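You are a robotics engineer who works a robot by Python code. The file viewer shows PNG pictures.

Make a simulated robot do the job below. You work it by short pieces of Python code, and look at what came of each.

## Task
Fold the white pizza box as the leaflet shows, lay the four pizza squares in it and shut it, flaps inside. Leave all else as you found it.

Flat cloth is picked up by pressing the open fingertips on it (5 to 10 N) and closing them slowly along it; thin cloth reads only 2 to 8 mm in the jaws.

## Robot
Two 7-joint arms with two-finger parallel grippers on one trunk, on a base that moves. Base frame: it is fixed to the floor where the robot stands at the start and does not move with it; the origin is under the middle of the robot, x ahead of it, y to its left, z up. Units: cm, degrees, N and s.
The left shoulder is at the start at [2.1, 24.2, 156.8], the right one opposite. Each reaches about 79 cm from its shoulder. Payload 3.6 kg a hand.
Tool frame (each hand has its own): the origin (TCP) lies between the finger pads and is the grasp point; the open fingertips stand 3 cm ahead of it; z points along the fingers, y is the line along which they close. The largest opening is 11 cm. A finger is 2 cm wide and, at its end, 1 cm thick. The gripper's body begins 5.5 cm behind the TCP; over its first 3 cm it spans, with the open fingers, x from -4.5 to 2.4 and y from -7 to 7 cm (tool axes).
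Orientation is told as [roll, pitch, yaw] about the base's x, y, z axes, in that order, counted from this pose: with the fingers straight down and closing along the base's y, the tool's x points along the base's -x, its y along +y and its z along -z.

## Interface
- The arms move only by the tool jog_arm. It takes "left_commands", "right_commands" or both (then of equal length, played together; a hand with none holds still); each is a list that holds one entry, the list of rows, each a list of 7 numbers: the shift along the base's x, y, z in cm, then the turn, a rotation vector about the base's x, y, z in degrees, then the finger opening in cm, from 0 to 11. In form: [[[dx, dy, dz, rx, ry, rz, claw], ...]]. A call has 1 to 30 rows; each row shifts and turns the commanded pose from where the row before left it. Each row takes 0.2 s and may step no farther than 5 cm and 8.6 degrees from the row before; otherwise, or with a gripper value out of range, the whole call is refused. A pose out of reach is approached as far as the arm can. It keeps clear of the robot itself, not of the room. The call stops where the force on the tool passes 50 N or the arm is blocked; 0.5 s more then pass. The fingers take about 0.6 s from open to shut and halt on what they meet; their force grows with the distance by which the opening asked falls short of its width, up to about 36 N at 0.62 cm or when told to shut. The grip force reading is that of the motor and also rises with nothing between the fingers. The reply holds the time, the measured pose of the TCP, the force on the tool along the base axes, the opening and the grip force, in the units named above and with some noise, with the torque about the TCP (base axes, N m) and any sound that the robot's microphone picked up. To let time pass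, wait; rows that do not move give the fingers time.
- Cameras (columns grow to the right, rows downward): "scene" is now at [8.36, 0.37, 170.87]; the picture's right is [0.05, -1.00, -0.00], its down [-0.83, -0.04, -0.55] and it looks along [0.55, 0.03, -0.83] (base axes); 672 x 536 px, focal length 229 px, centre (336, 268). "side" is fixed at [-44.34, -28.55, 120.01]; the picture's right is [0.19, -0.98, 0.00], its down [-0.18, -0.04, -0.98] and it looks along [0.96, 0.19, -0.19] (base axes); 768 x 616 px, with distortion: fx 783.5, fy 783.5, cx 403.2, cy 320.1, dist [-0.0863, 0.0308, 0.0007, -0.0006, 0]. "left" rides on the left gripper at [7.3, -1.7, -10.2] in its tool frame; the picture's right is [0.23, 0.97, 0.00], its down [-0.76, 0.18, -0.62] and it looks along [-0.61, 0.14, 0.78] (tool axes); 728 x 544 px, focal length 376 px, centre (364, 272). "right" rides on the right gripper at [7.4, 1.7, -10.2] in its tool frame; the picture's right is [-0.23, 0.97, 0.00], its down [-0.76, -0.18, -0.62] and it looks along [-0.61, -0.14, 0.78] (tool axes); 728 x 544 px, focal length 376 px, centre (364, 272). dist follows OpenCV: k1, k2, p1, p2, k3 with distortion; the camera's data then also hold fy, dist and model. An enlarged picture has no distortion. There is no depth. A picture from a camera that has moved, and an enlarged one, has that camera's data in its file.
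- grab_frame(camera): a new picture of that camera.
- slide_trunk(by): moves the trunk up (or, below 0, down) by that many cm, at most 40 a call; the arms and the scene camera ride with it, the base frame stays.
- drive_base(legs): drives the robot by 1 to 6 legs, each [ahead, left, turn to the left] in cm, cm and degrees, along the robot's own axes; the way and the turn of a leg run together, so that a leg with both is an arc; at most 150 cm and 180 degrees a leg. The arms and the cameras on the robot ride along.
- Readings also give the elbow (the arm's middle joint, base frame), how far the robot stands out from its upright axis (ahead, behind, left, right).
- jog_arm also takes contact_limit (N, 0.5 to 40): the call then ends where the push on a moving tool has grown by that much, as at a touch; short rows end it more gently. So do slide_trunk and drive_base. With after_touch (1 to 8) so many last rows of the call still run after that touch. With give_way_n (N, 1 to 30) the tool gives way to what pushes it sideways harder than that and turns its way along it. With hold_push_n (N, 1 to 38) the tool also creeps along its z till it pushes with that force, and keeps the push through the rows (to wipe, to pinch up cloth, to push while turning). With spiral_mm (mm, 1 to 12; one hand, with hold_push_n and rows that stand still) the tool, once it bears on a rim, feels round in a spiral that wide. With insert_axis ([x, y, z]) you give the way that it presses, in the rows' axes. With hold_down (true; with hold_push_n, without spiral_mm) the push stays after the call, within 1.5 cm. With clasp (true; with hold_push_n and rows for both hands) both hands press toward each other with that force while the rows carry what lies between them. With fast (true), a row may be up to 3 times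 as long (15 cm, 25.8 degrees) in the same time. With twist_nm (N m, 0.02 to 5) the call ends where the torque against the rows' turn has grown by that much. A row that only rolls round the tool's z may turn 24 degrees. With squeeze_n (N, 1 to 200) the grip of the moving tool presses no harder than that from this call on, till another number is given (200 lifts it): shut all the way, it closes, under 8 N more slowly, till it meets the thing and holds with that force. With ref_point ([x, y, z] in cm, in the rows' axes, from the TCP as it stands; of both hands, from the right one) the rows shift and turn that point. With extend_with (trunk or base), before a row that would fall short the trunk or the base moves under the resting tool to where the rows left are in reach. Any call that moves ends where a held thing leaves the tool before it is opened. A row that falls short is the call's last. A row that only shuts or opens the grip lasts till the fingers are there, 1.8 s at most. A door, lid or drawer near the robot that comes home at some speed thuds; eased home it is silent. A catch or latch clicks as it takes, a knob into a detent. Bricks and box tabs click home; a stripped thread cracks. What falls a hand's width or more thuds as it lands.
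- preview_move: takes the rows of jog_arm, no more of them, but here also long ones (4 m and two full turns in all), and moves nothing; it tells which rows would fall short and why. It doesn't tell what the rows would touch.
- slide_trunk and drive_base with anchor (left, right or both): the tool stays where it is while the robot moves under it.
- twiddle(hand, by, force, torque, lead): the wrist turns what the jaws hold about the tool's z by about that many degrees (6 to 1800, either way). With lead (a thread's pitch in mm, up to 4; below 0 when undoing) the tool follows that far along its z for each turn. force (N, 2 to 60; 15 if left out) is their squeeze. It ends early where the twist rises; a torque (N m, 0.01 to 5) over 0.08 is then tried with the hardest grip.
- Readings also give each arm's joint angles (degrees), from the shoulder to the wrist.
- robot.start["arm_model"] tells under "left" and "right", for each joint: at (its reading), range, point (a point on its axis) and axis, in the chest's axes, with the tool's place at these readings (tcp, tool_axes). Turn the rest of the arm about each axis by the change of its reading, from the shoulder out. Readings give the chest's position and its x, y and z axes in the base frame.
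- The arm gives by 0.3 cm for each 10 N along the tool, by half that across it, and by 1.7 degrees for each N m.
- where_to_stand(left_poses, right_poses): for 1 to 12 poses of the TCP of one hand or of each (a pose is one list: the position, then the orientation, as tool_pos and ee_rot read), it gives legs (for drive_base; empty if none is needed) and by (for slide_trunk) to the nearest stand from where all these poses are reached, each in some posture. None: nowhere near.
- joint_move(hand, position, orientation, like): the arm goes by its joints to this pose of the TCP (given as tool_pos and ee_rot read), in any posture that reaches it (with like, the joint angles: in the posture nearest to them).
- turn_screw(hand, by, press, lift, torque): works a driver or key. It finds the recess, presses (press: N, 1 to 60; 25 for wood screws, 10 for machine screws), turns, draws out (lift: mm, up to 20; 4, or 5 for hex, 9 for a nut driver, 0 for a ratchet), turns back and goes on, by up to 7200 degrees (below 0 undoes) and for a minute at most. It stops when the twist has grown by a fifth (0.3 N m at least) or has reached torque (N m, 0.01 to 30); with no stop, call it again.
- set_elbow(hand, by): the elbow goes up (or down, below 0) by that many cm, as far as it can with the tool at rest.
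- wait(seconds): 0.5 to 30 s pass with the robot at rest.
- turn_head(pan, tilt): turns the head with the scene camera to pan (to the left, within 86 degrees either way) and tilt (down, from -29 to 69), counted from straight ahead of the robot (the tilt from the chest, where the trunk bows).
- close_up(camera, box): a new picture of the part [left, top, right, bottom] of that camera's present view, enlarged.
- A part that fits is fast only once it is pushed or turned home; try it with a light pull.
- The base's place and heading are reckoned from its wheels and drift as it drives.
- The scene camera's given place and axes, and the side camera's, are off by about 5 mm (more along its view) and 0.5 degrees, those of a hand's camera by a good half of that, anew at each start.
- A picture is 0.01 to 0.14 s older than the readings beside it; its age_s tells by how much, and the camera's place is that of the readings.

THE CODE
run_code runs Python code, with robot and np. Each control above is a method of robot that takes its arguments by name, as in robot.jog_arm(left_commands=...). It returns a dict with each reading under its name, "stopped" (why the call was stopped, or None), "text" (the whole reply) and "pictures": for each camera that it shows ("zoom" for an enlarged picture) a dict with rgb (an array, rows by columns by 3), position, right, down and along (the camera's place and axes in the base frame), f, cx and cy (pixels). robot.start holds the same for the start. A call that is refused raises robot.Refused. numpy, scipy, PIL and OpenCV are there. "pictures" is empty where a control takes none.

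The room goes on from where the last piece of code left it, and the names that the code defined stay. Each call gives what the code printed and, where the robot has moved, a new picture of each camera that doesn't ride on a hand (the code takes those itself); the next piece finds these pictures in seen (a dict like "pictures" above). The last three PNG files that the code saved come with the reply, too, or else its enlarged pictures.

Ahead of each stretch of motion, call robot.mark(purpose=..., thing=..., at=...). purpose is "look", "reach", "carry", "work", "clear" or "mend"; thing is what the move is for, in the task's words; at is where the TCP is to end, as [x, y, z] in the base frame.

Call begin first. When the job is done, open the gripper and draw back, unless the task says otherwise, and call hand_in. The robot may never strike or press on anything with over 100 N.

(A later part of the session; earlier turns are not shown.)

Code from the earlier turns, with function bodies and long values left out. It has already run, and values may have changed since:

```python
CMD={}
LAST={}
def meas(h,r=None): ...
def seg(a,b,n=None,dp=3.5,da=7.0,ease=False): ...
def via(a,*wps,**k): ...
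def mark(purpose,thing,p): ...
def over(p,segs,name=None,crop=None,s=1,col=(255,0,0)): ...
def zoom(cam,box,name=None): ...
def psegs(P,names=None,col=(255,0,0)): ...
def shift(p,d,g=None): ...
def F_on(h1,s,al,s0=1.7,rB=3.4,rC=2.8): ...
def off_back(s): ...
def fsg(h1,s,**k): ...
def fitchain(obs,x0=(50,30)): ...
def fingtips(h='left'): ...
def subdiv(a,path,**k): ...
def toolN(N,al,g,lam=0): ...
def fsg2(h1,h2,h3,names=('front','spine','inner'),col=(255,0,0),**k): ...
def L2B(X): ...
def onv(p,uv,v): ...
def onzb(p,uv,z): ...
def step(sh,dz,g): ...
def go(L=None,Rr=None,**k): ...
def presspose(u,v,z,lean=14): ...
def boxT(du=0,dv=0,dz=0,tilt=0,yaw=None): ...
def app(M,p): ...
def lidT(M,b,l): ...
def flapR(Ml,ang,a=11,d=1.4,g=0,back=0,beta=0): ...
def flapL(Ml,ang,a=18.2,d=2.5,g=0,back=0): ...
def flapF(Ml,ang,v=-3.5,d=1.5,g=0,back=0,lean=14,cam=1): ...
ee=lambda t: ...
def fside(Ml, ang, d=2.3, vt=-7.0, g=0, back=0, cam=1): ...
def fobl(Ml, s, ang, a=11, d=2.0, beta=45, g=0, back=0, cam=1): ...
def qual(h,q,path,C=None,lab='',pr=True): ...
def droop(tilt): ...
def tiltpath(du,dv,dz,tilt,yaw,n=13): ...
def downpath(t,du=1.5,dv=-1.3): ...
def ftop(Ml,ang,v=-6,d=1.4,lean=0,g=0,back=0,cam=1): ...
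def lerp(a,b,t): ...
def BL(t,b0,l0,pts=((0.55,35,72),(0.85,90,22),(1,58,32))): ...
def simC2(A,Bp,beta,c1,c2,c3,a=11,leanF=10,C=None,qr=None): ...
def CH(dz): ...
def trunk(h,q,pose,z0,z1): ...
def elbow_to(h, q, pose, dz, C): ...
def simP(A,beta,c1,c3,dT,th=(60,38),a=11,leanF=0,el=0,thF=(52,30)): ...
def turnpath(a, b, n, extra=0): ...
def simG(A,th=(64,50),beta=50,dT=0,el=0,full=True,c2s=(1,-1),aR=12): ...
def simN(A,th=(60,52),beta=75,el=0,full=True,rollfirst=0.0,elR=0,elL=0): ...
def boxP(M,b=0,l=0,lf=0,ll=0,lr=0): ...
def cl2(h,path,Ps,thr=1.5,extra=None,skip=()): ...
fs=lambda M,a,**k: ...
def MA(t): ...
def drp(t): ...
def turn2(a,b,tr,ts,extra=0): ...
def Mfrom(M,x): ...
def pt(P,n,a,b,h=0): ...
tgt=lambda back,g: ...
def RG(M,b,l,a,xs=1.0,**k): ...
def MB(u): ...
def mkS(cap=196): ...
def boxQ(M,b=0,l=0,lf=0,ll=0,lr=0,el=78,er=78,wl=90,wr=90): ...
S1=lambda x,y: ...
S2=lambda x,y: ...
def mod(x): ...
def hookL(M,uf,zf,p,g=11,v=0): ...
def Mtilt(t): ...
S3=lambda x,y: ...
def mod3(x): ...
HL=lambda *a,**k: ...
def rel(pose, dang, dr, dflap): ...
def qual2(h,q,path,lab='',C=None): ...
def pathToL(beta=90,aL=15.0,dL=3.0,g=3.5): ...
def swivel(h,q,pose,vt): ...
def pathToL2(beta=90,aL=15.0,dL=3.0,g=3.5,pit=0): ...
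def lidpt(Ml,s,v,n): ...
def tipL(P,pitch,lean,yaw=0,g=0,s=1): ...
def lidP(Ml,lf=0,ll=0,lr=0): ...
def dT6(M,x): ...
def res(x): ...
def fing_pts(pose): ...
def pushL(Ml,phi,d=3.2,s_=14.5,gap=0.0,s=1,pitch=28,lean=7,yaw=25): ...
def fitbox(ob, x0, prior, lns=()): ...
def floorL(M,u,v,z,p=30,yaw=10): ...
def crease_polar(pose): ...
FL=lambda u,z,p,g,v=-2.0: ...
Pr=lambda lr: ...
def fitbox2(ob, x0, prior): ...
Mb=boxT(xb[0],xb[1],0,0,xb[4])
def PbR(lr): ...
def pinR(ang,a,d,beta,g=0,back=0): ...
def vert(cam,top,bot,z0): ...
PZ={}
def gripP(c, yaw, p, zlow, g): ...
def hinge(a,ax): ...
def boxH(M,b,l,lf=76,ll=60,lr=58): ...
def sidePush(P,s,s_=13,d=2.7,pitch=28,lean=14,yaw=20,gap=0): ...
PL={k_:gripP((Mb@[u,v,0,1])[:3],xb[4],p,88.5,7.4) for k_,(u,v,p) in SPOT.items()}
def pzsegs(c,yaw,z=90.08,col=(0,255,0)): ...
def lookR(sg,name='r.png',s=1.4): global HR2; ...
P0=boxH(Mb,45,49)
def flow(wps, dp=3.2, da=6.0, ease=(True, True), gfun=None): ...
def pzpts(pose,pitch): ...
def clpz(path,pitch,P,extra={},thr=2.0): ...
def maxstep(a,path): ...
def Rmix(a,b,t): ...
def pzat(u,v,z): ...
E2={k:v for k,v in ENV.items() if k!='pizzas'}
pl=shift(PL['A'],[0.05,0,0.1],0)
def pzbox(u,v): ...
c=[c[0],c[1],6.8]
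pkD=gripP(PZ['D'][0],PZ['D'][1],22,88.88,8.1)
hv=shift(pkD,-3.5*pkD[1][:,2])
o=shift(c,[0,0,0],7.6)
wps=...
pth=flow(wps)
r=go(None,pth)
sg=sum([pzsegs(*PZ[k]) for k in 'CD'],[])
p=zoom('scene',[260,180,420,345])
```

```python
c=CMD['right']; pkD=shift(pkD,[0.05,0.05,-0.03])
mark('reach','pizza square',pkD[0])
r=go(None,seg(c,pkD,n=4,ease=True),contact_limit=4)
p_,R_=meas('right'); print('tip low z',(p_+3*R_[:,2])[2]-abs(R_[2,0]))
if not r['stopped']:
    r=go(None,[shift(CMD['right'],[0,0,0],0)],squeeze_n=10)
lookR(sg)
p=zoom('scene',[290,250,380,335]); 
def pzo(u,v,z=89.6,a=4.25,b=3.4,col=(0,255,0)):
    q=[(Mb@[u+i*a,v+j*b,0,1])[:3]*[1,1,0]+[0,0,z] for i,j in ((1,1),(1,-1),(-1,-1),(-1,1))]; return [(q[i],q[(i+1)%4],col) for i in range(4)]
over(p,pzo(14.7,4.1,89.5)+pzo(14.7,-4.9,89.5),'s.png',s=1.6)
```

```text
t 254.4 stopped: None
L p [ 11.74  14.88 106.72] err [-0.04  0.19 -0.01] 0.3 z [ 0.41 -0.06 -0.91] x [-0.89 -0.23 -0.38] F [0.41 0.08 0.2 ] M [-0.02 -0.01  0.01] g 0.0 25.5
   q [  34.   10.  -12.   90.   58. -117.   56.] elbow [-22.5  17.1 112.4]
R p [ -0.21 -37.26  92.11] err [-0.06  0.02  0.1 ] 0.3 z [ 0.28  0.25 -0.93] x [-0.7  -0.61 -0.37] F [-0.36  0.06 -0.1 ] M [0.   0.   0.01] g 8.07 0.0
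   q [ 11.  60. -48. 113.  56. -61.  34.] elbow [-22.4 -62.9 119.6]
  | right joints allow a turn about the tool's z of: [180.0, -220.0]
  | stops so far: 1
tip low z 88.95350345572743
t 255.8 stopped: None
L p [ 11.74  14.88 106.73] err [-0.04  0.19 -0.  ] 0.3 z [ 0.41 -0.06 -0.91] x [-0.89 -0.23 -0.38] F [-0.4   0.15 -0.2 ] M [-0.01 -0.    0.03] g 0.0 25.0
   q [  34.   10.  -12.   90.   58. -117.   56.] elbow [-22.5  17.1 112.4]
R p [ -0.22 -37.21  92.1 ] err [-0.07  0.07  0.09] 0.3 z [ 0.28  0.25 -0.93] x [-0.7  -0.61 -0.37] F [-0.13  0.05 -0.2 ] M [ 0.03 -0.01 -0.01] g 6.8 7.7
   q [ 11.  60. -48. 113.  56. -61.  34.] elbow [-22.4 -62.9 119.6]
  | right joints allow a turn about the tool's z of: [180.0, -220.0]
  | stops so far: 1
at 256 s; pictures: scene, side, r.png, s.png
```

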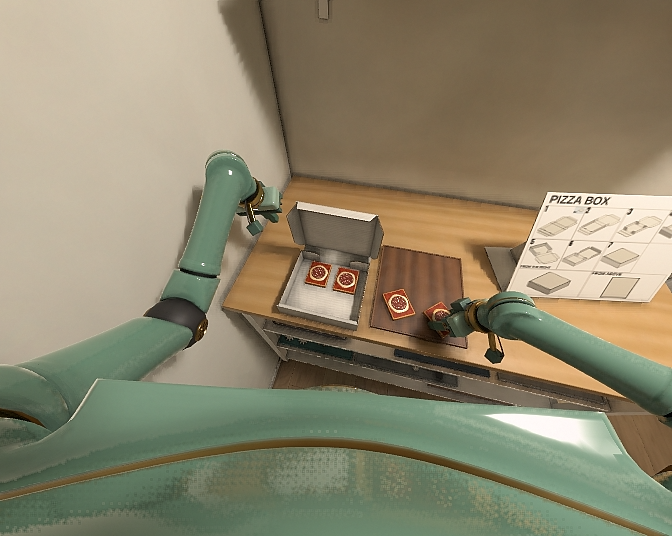

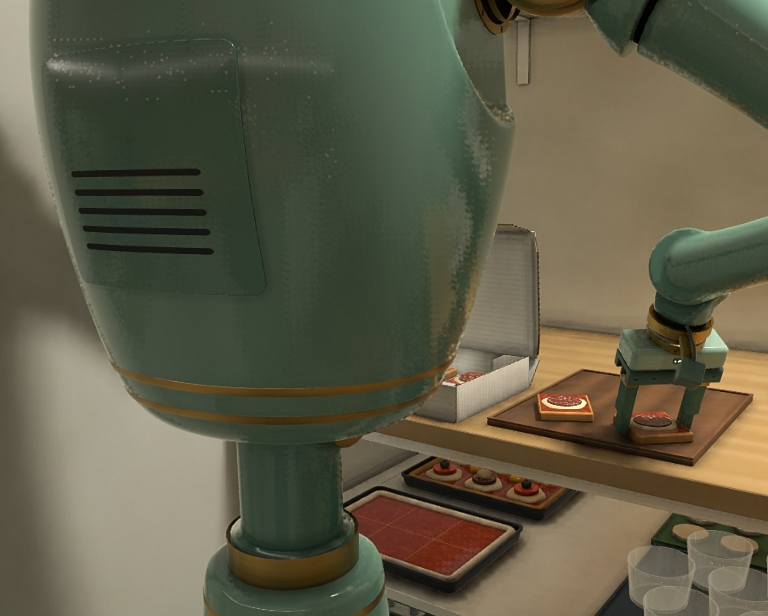

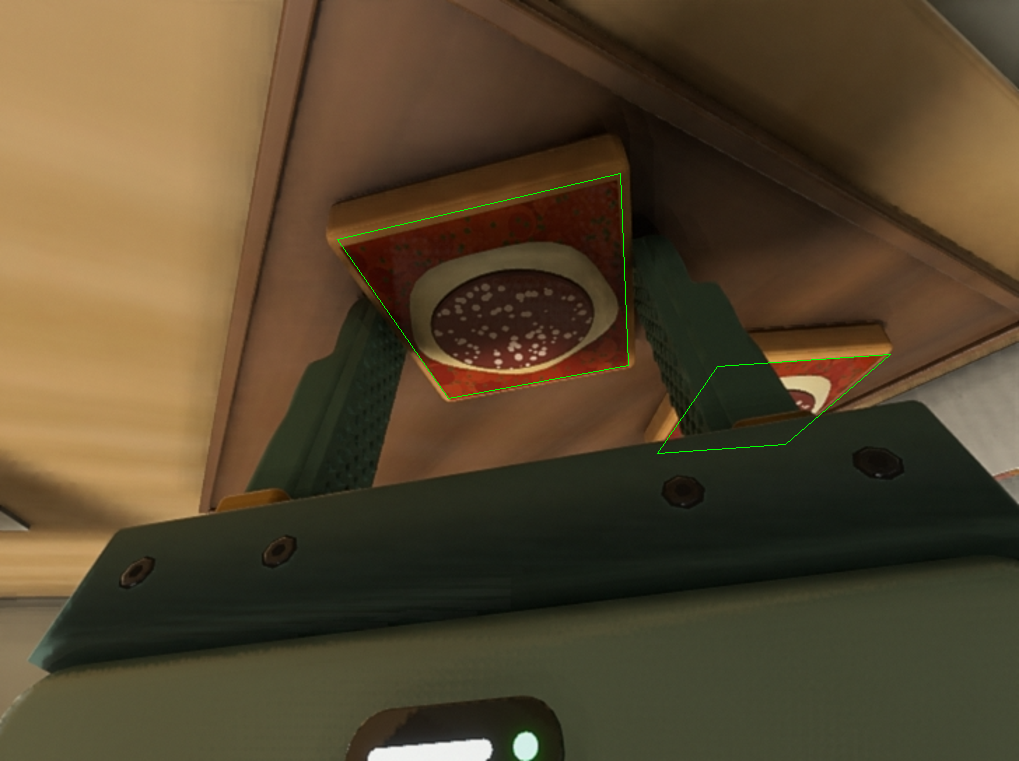

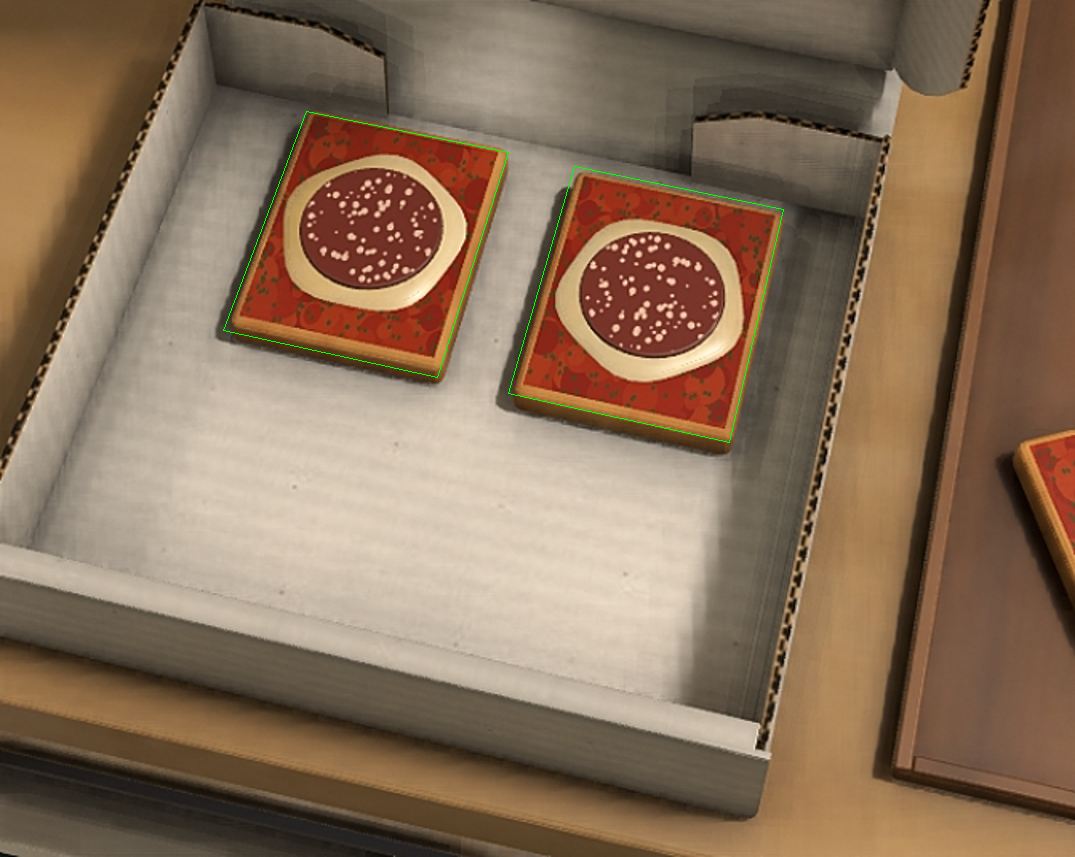

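```python
c=CMD['right']; pl=shift(PL['D'],[-0.12,0,0],0)
hov=shift(pl,[0.0,0,2.1],0)
wps=[c,shift(c,[0,0.2,2.8]),[np.array([-1.0,-31,97.5]),Rmix(c[1],pl[1],0.2),0],[np.array([-2.0,-18,99.0]),Rmix(c[1],pl[1],0.7),0],[np.array([-2.1,-4.5,98.6]),pl[1],0],[np.array([-2.2,0.9,96.5]),pl[1],0],hov]
pth=flow(wps,dp=3.0); maxstep(c,pth)
cl2('right',[[p,R,6.8] for p,R,g in pth+[pl]],[P0]*(len(pth)+1),2.5,E2); clpz([shift(q,[0,0,-0.1]) for q in pth+[pl]],22,P0,E2)
qual2('right',LAST['right_joint angles'],pth+[pl],'D'); print([np.round(p[0],1) for p in pth])
```

```text
rows 17 max step 3.52 5.19
right near {('f+', 'table'): (0.6, 17), ('f+', 'board'): (1.05, 0), ('f-', 'table'): (0.6, 17), ('f-', 'board'): (1.05, 0), ('f+', 'base'): (0.25, 17), ('f+', 'wallL'): (2.1, 17), ('f-', 'base'): (0.25, 17), ('f+', 'inner'): (2.41, 17), ('f-', 'inner'): (2.41, 17)}
pizza near {'table': (0.3, 17), 'board': (0.75, 0), 'spine': (1.31, 15), 'inner': (0.88, 16), 'earFL': (1.48, 16), 'front': (1.48, 16), 'base': (-0.05, 17)}
D r 18 min [  11  -12  -68   67   35 -129   35] max [ 32  62 -47 125  59 -63 113] end [  32  -12  -68   67   35 -104  111] bend 53 102 reach 53.2 elb [-17 -27 112] vmax -27 zmin 108
        elbow-body min 24.5
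[array([ -0.1, -37.3,  93.2]), array([ -0.2, -37. ,  95. ]), array([ -0.5, -34.8,  96.5]), array([ -0.9, -31.5,  97.4]), array([ -1.2, -28.6,  98. ]), array([ -1.5, -25.7,  98.4]), array([ -1.8, -22.7,  98.8]), array([ -2. , -19.7,  99. ]), array([ -2. , -16.8,  99. ]), array([ -2. , -13.8,  99. ]), array([ -2.1, -10.8,  98.9]), array([-2.1, -7.8, 98.8]), array([-2.1, -4.9, 98.6]), array([-2.1, -1.7, 98. ]), array([-2.2,  0.8, 96.7]), array([-2.5,  1.2, 94.9]), array([-2.8,  1.3, 93.8])]
at 256 s; pictures: none, as the robot has not moved
```

```python
mark('carry','pizza square',pl[0])
r=go(None,pth)
lookR(psegs(P0)+pzo(14.7,4.1,89.5)+pzo(5.88,4.1,89.6+2.1,col=(0,255,255)))
```

```text
t 259.7 stopped: None
L p [ 11.75  14.91 106.71] err [-0.03  0.22 -0.02] 0.3 z [ 0.41 -0.06 -0.91] x [-0.89 -0.23 -0.38] F [-0.24  0.77 -0.4 ] M [-0.02  0.    0.  ] g 0.0 25.6
   q [  34.   10.  -12.   90.   58. -117.   56.] elbow [-22.5  17.1 112.4]
R p [-2.66  1.38 94.04] err [0.12 0.13 0.28] 0.2 z [ 0.38 -0.   -0.93] x [-0.93  0.01 -0.38] F [ 0.25 -0.54 -1.1 ] M [ 0.01  0.04 -0.01] g 6.78 7.6
   q [  34.  -12.  -69.   72.   40. -110.  114.] elbow [-16.6 -26.8 112.2]
  | right joints allow a turn about the tool's z of: [0.0, -310.0]
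  | stops so far: 1
at 260 s; pictures: scene, side, r.png
```

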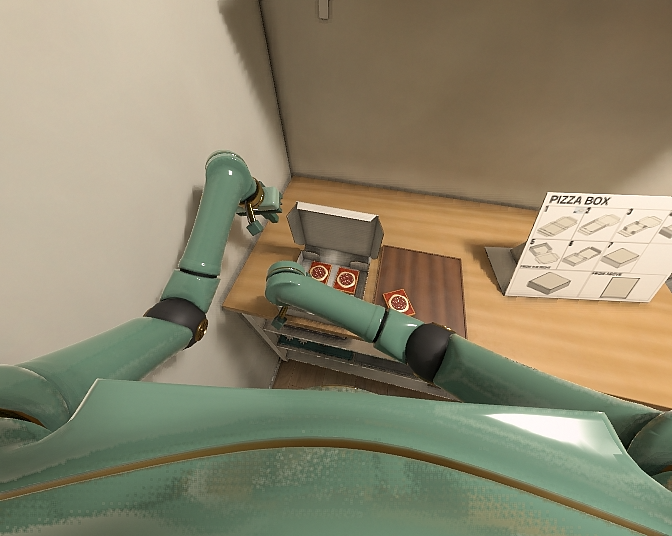

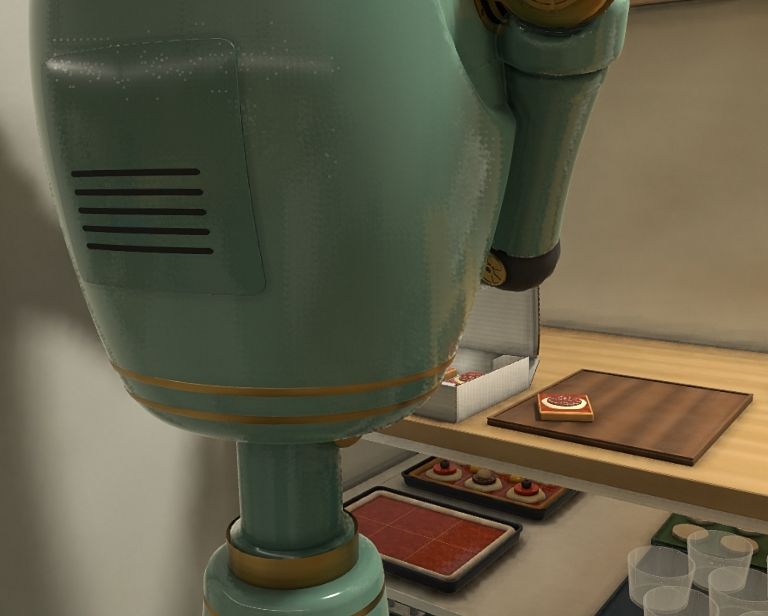

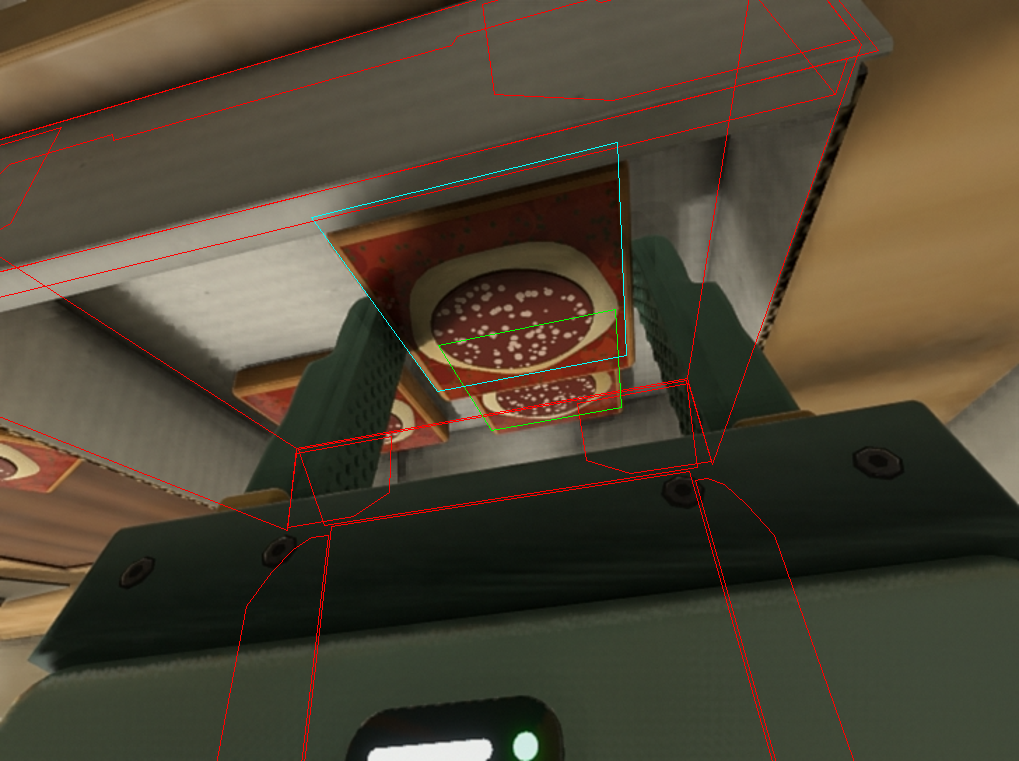

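```python
c=CMD['right']; tg=shift(pl,[-0.1,-0.05,-0.4],0)
mark('carry','pizza square',pl[0])
r=go(None,via(c,(tg[0]+[0,0,0.7],tg[1],0,3),(tg[0],None,0,3)),contact_limit=3); CMD['right'][2]=0
lookR(psegs(P0)+pzo(14.7,4.1,89.5)+pzo(5.88,4.1,89.6,col=(0,255,255)))
```

```text
t 261.8 stopped: stopped in row 6 (right hand): the force on the tool changed by as much as was asked; the commanded pose now lies on the row's line, as far along as the tool got
L p [ 11.73  14.9  106.72] err [-0.05  0.2  -0.01] 0.3 z [ 0.41 -0.06 -0.91] x [-0.89 -0.23 -0.38] F [ 0.04 -0.31  0.6 ] M [-0.02 -0.01  0.01] g 0.0 25.5
   q [  34.   10.  -12.   90.   58. -117.   56.] elbow [-22.5  17.1 112.4]
R p [-2.79  1.27 91.51] err [0.08 0.06 0.25] 0.2 z [ 0.38 -0.   -0.93] x [-0.93  0.01 -0.38] F [ 0.08 -0.41  0.  ] M [ 0.01 -0.   -0.02] g 6.78 7.7
   q [  34.  -12.  -71.   68.   37. -103.  113.] elbow [-16.8 -26.6 111.9]
  | right joints allow a turn about the tool's z of: [0.0, -310.0]
  | stops so far: 1
  | stopped in row 6 (right hand): the force on the tool changed by as much as was asked; the commanded pose now lies on the row's line, as far along as the tool got
at 262 s; pictures: scene, side, r.png
```

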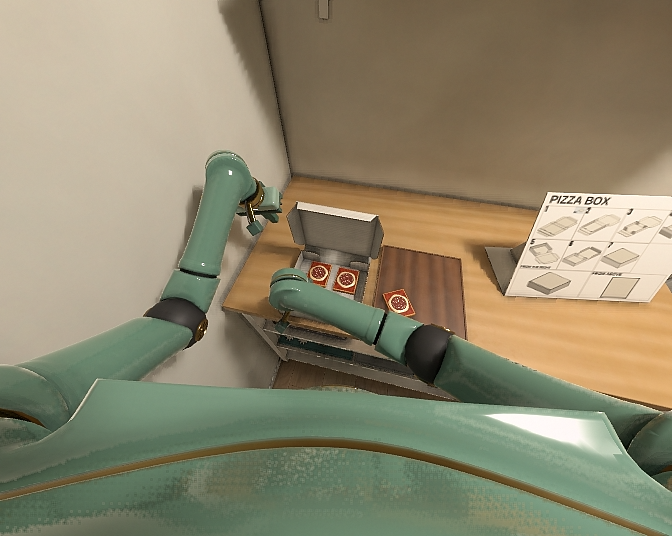

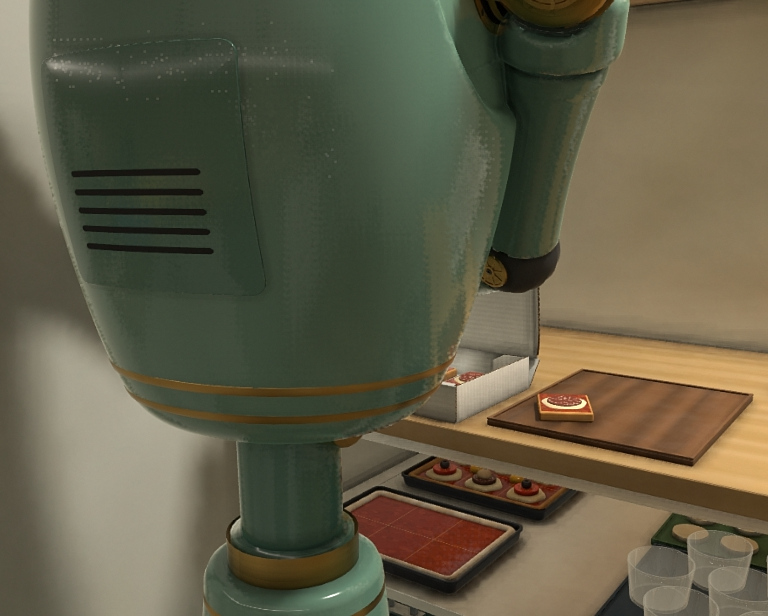

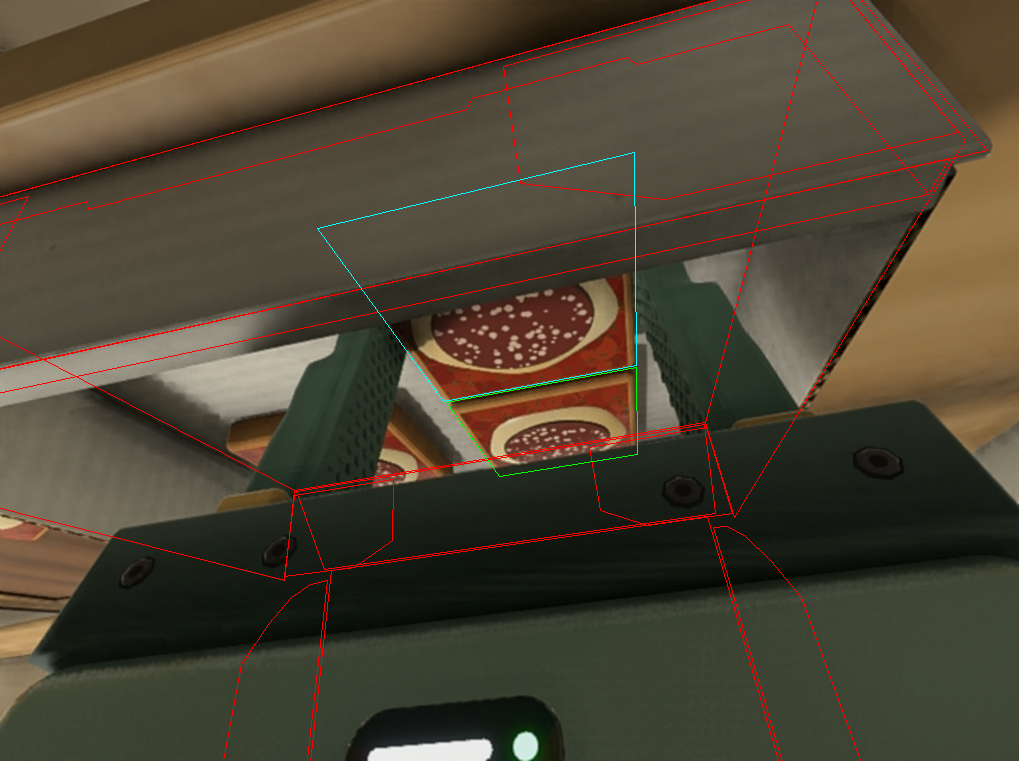

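```python
c=CMD['right']; c=[c[0],c[1],6.8]
pkC=gripP(PZ['C'][0],PZ['C'][1],18,88.88,8.1)
hv=shift(pkC,-3.5*pkC[1][:,2])
o=shift(c,[0,0,0],7.6)
wps=[o,shift(o,[0,0,3.0]),[np.array([-2.2,-1.5,97.6]),Rmix(c[1],pkC[1],0.1),7.7],[np.array([-1.0,-11,98.9]),Rmix(c[1],pkC[1],0.5),8.1],[np.array([0.2,-21.5,98.3]),Rmix(c[1],pkC[1],0.9),8.1],hv]
pth=flow(wps); maxstep(o,pth)
cl2('right',pth,[P0]*len(pth),2.5,E2)
q_=qual2('right',LAST['right_joint angles'],pth+seg(hv,pkC,n=4),'C'); print([np.round(p[0],1) for p in pth])
```

```text
rows 12 max step 3.39 4.13
right near {('f+', 'base'): (1.32, 0), ('f+', 'wallL'): (1.69, 0), ('f+', 'table'): (1.67, 0), ('f-', 'base'): (1.29, 0), ('f-', 'table'): (1.64, 0)}
C r 16 min [  23  -12  -70   70   38 -123   64] max [ 34  39 -54 117  61 -89 114] end [ 23  36 -56 107  53 -89  64] bend 75 99 reach 52.6 elb [-18 -53 113] vmax -27 zmin 110
        elbow-body min 25.3
[array([-2.8,  1.3, 92.7]), array([-2.8,  1.2, 94.8]), array([-2.3, -1. , 97.3]), array([-1.9, -3.7, 98.2]), array([-1.5, -6.9, 98.7]), array([ -1.1, -10.2,  98.9]), array([ -0.7, -13.4,  98.9]), array([ -0.3, -16.7,  98.7]), array([  0. , -19.9,  98.5]), array([  0.3, -22.6,  97.8]), array([  0.5, -24.4,  96.3]), array([  0.6, -25.2,  95.4])]
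at 262 s; pictures: none, as the robot has not moved
```

```python
mark('clear','pizza square',pth[2][0])
r=go(None,[o])
mark('reach','pizza square',pkC[0])
r=go(None,pth)
sg=pzsegs(*PZ['C'])
lookR(sg)
p=zoom('scene',[290,250,380,335]); over(p,pzo(14.7,4.1,89.5)+pzo(14.7,-4.9,89.5)+pzo(5.88,4.1,89.5),'s.png',s=1.4)
```

```text
t 262.3 stopped: None
L p [ 11.73  14.9  106.73] err [-0.05  0.2  -0.  ] 0.3 z [ 0.41 -0.06 -0.91] x [-0.89 -0.23 -0.38] F [0.31 0.04 0.4 ] M [-0.   -0.04  0.  ] g 0.0 25.3
   q [  34.   10.  -12.   90.   58. -117.   56.] elbow [-22.5  17.1 112.4]
R p [-2.87  1.3  91.47] err [-0.08  0.03 -0.04] 0.0 z [ 0.38 -0.   -0.93] x [-0.93  0.01 -0.38] F [-0.31  0.19 -0.7 ] M [-0.01 -0.03 -0.01] g 7.59 0.1
   q [  34.  -12.  -71.   68.   37. -103.  113.] elbow [-16.9 -27.  112.1]
  | right joints allow a turn about the tool's z of: [0.0, -310.0]
  | stops so far: 1
t 265.1 stopped: None
L p [ 11.74  14.88 106.73] err [-0.04  0.19 -0.  ] 0.3 z [ 0.41 -0.06 -0.91] x [-0.89 -0.23 -0.38] F [-0.39  0.37  0.  ] M [ 0.01 -0.   -0.02] g 0.0 25.4
   q [  34.   10.  -12.   90.   58. -117.   56.] elbow [-22.1  16.9 112.6]
R p [  0.51 -25.34  95.32] err [-0.11 -0.18 -0.05] 0.2 z [ 0.27  0.15 -0.95] x [-0.84 -0.45 -0.31] F [ 0.56 -0.73 -0.1 ] M [ 0.04 -0.   -0.06] g 8.05 0.2
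   q [ 23.  38. -54. 115.  58. -96.  69.] elbow [-17.7 -53.8 113.9]
  | right joints allow a turn about the tool's z of: [140.0, -280.0]
  | stops so far: 1
at 265 s; pictures: scene, side, r.png, s.png
```

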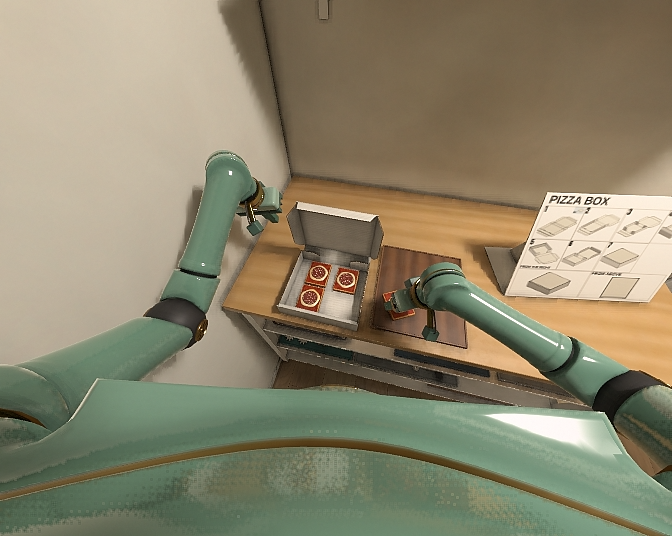

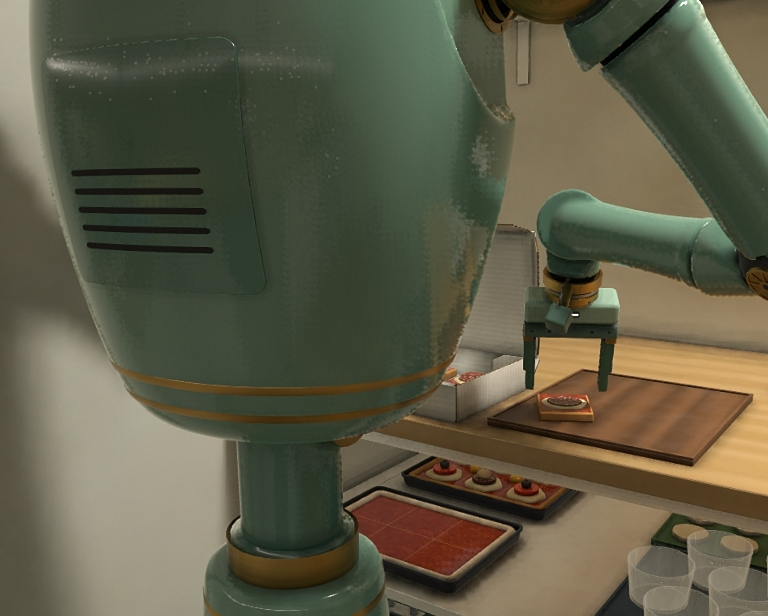

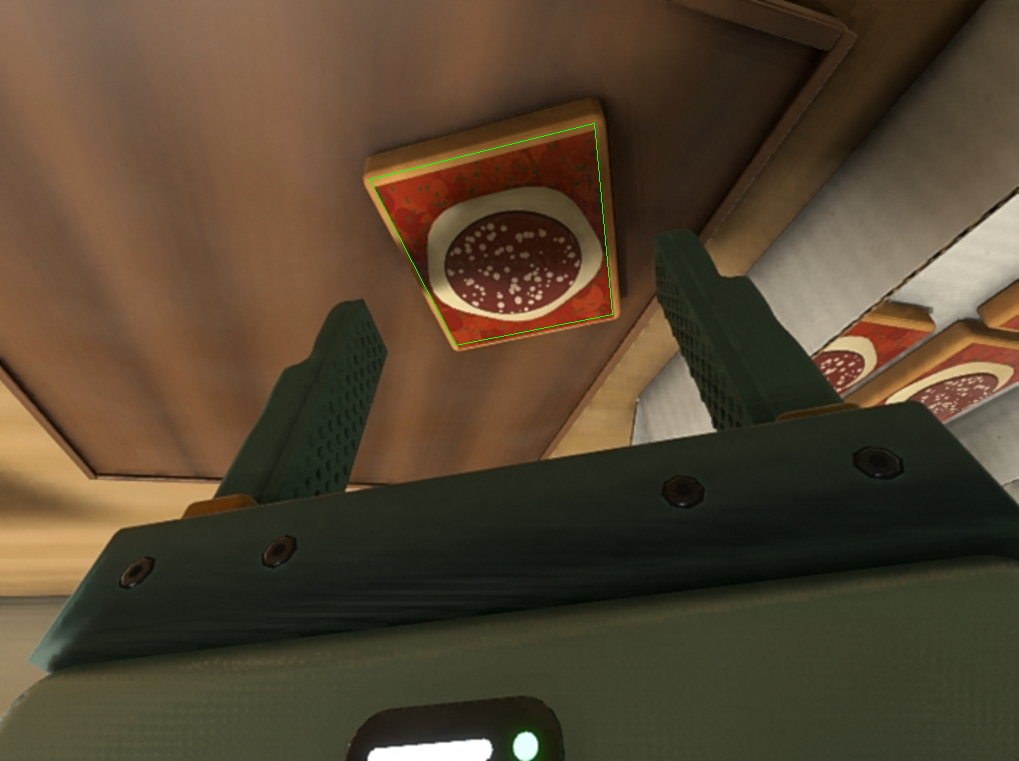

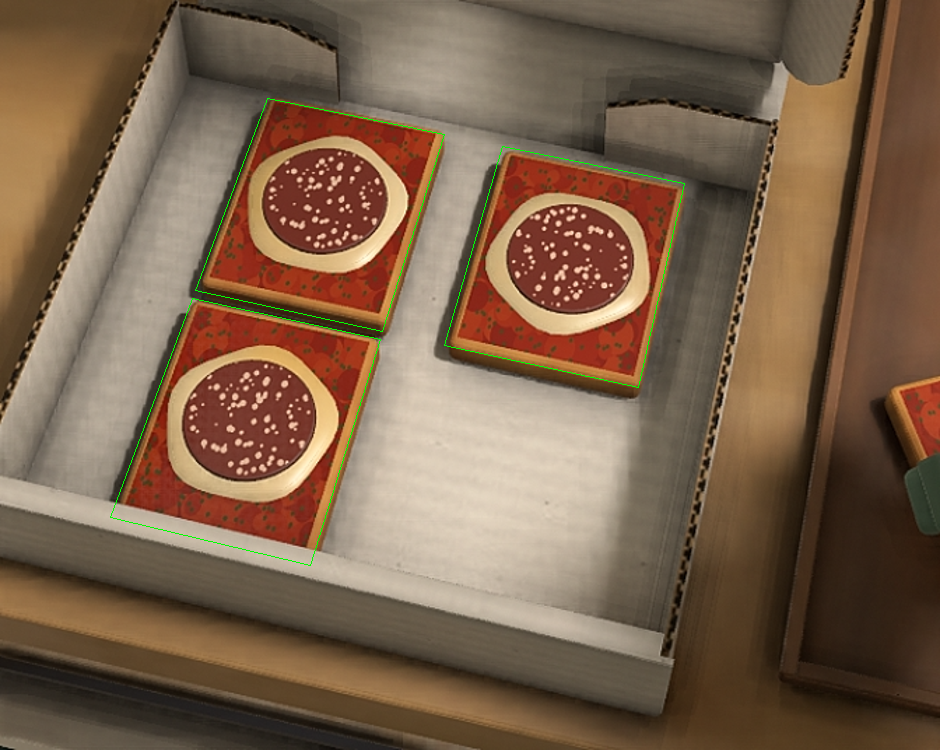

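```python
c=CMD['right']; pkC=shift(pkC,[0.08,0.1,0.0])
mark('reach','pizza square',pkC[0])
r=go(None,seg(c,pkC,n=4,ease=True),contact_limit=4)
p_,R_=meas('right'); print('tip low z',(p_+3*R_[:,2])[2]-abs(R_[2,0]))
if not r['stopped']:
    r=go(None,[shift(CMD['right'],[0,0,0],0)],squeeze_n=10)
lookR(sg)
c=CMD['right']; pl=shift(PL['C'],[-0.1,0,0],0)
hov=shift(pl,[0.0,0,2.1],0)
wps=[c,shift(c,[-0.2,0,2.8]),[np.array([0.3,-22.3,97.8]),Rmix(c[1],pl[1],0.3),0],[np.array([-1.2,-16,99.0]),Rmix(c[1],pl[1],0.75),0],[np.array([-1.9,-10.2,98.5]),pl[1],0],[np.array([-2.1,-7.9,96.3]),pl[1],0],hov]
pth=flow(wps,dp=2.8); maxstep(c,pth)
cl2('right',[[p,R,6.8] for p,R,g in pth+[pl]],[P0]*(len(pth)+1),2.5,E2); clpz([shift(q,[0,0,-0.1]) for q in pth+[pl]],18,P0,E2)
qual2('right',LAST['right_joint angles'],pth+[pl],'C'); print([np.round(p[0],1) for p in pth])
```

```text
t 267.0 stopped: None
L p [ 11.75  14.89 106.72] err [-0.03  0.2  -0.01] 0.3 z [ 0.41 -0.06 -0.91] x [-0.89 -0.23 -0.38] F [-0.15 -0.62 -0.2 ] M [-0.01 -0.04  0.02] g 0.0 25.7
   q [  34.   10.  -12.   90.   58. -117.   56.] elbow [-22.1  16.9 112.6]
R p [  1.57 -24.64  92.06] err [-0.07 -0.09  0.02] 0.2 z [ 0.27  0.15 -0.95] x [-0.84 -0.45 -0.31] F [ 0.62 -0.15 -0.9 ] M [0.02 0.02 0.04] g 8.05 0.1
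   q [ 23.  36. -55. 107.  53. -90.  64.] elbow [-17.8 -52.5 112.7]
  | right joints allow a turn about the tool's z of: [150.0, -280.0]
  | stops so far: 1
tip low z 88.89791651681048
t 268.4 stopped: None
L p [ 11.74  14.89 106.73] err [-0.04  0.2  -0.  ] 0.3 z [ 0.41 -0.06 -0.91] x [-0.89 -0.23 -0.38] F [-0.24 -0.44 -1.7 ] M [ 0.01 -0.02 -0.01] g 0.0 25.3
   q [  34.   10.  -12.   90.   58. -117.   56.] elbow [-22.1  16.9 112.6]
R p [  1.57 -24.67  92.06] err [-0.07 -0.11  0.02] 0.4 z [ 0.27  0.15 -0.95] x [-0.84 -0.45 -0.3 ] F [-0.55 -0.48  0.4 ] M [0.01 0.02 0.01] g 6.75 10.5
   q [ 23.  36. -55. 107.  53. -90.  63.] elbow [-17.8 -52.5 112.7]
  | right joints allow a turn about the tool's z of: [150.0, -280.0]
  | stops so far: 1
rows 11 max step 2.88 6.34
right near {('f+', 'table'): (0.6, 11), ('f+', 'board'): (0.92, 0), ('f-', 'table'): (0.6, 11), ('f-', 'board'): (0.92, 0), ('f-', 'wallR'): (1.3, 11), ('f+', 'base'): (0.25, 11), ('f-', 'base'): (0.25, 11)}
pizza near {'table': (0.3, 11), 'board': (0.62, 0), 'spine': (1.31, 9), 'inner': (0.9, 10), 'earFR': (1.5, 10), 'front': (1.5, 10), 'base': (-0.05, 11)}
C r 12 min [  23    3  -66   88   45 -131   65] max [ 29  36 -53 116  60 -92 116] end [  29    4  -66   88   45 -111  112] bend 77 104 reach 47.2 elb [-17 -35 110] vmax -35 zmin 109
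        elbow-body min 30.0
[array([  1.6, -24.6,  93.1]), array([  1.4, -24.6,  94.9]), array([  0.7, -23.2,  97.2]), array([ -0.1, -21.1,  98.2]), array([ -0.8, -18.3,  98.8]), array([ -1.3, -15.5,  99. ]), array([ -1.6, -12.7,  98.8]), array([ -1.9, -10.1,  98.5]), array([-2.1, -8. , 96.5]), array([-2.4, -7.8, 94.8]), array([-2.7, -7.7, 93.8])]
at 268 s; pictures: scene, side, r.png
```

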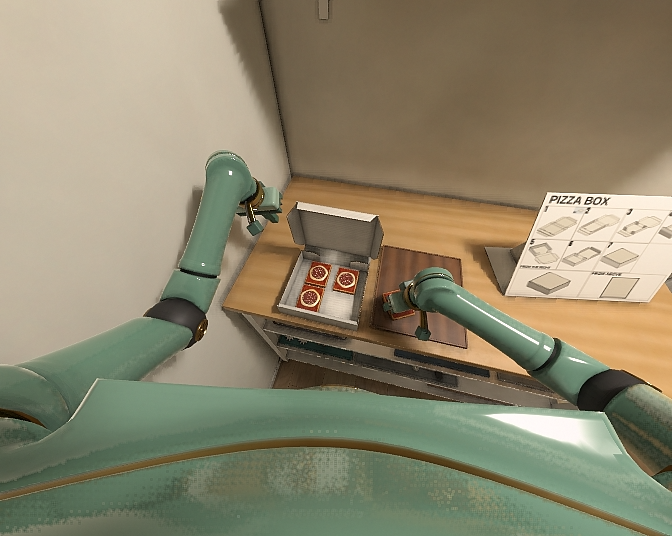

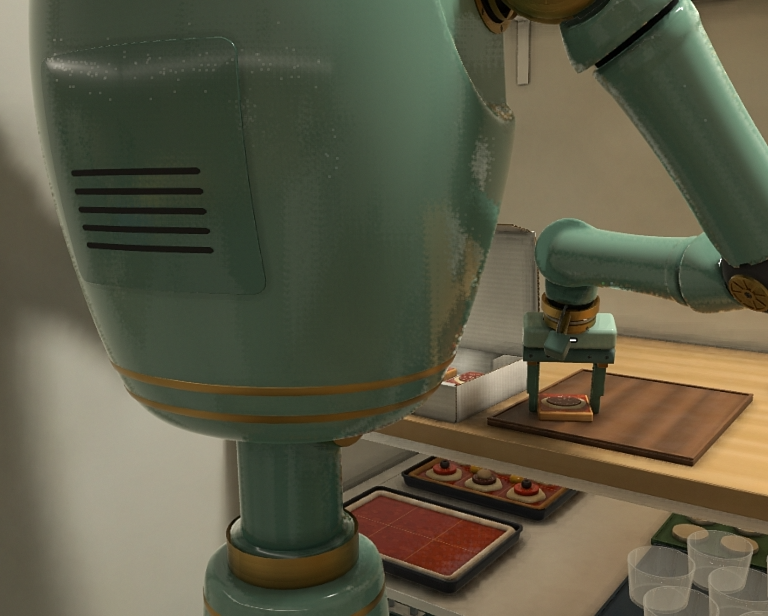

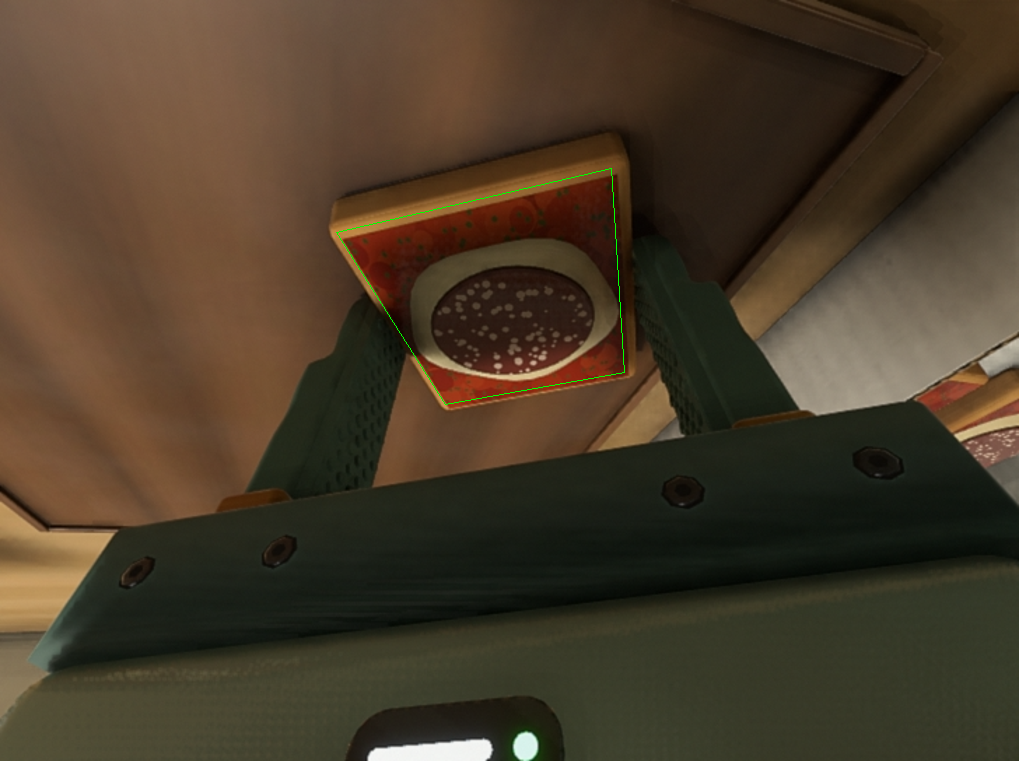

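```python
mark('carry','pizza square',pl[0])
r=go(None,pth)
if not r['stopped'] and abs(r['right_grip_width']-6.76)<0.2:
    c=CMD['right']; tg=shift(pl,[-0.12,0,-0.4],0)
    r=go(None,via(c,(tg[0]+[0,0,0.7],tg[1],0,3),(tg[0],None,0,3)),contact_limit=3); CMD['right'][2]=0
lookR(psegs(P0)+pzo(14.7,-4.9,89.5)+pzo(5.88,-4.9,89.6,col=(0,255,255)))
```

```text
t 271.1 stopped: None
L p [ 11.75  14.9  106.72] err [-0.03  0.21 -0.01] 0.3 z [ 0.41 -0.06 -0.91] x [-0.89 -0.23 -0.38] F [ 0.42 -0.91  0.  ] M [ 0.   -0.01  0.01] g 0.0 25.3
   q [  34.   10.  -12.   90.   58. -117.   56.] elbow [-22.1  17.  112.4]
R p [-2.79 -7.76 93.75] err [-0.14 -0.01 -0.01] 0.1 z [ 0.31 -0.   -0.95] x [-0.95  0.01 -0.31] F [-1.17 -0.32 -1.2 ] M [-0.04  0.01  0.02] g 6.75 10.3
   q [  29.    4.  -65.   92.   48. -117.  114.] elbow [-16.6 -35.8 109.5]
  | right joints allow a turn about the tool's z of: [70.0, -310.0]
  | stops so far: 1
t 273.1 stopped: stopped in row 6 (right hand): the force on the tool changed by as much as was asked; the commanded pose now lies on the row's line, as far along as the tool got
L p [ 11.73  14.9  106.72] err [-0.05  0.2  -0.01] 0.3 z [ 0.41 -0.06 -0.91] x [-0.89 -0.23 -0.38] F [-0.15  1.03 -0.9 ] M [-0.02  0.01  0.03] g 0.0 25.2
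   q [  34.   10.  -12.   90.   58. -117.   56.] elbow [-22.1  17.  112.4]
R p [-2.8  -7.95 91.57] err [-0.02 -0.2   0.31] 0.1 z [ 0.31 -0.   -0.95] x [-0.95  0.01 -0.31] F [ 0.64  0.29 -0.6 ] M [ 0.02 -0.   -0.01] g 6.75 9.8
   q [  29.    4.  -66.   89.   45. -112.  112.] elbow [-17.  -35.7 109.3]
  | right joints allow a turn about the tool's z of: [70.0, -310.0]
  | stops so far: 1
  | stopped in row 6 (right hand): the force on the tool changed by as much as was asked; the commanded pose now lies on the row's line, as far along as the tool got
at 273 s; pictures: scene, side, r.png
```

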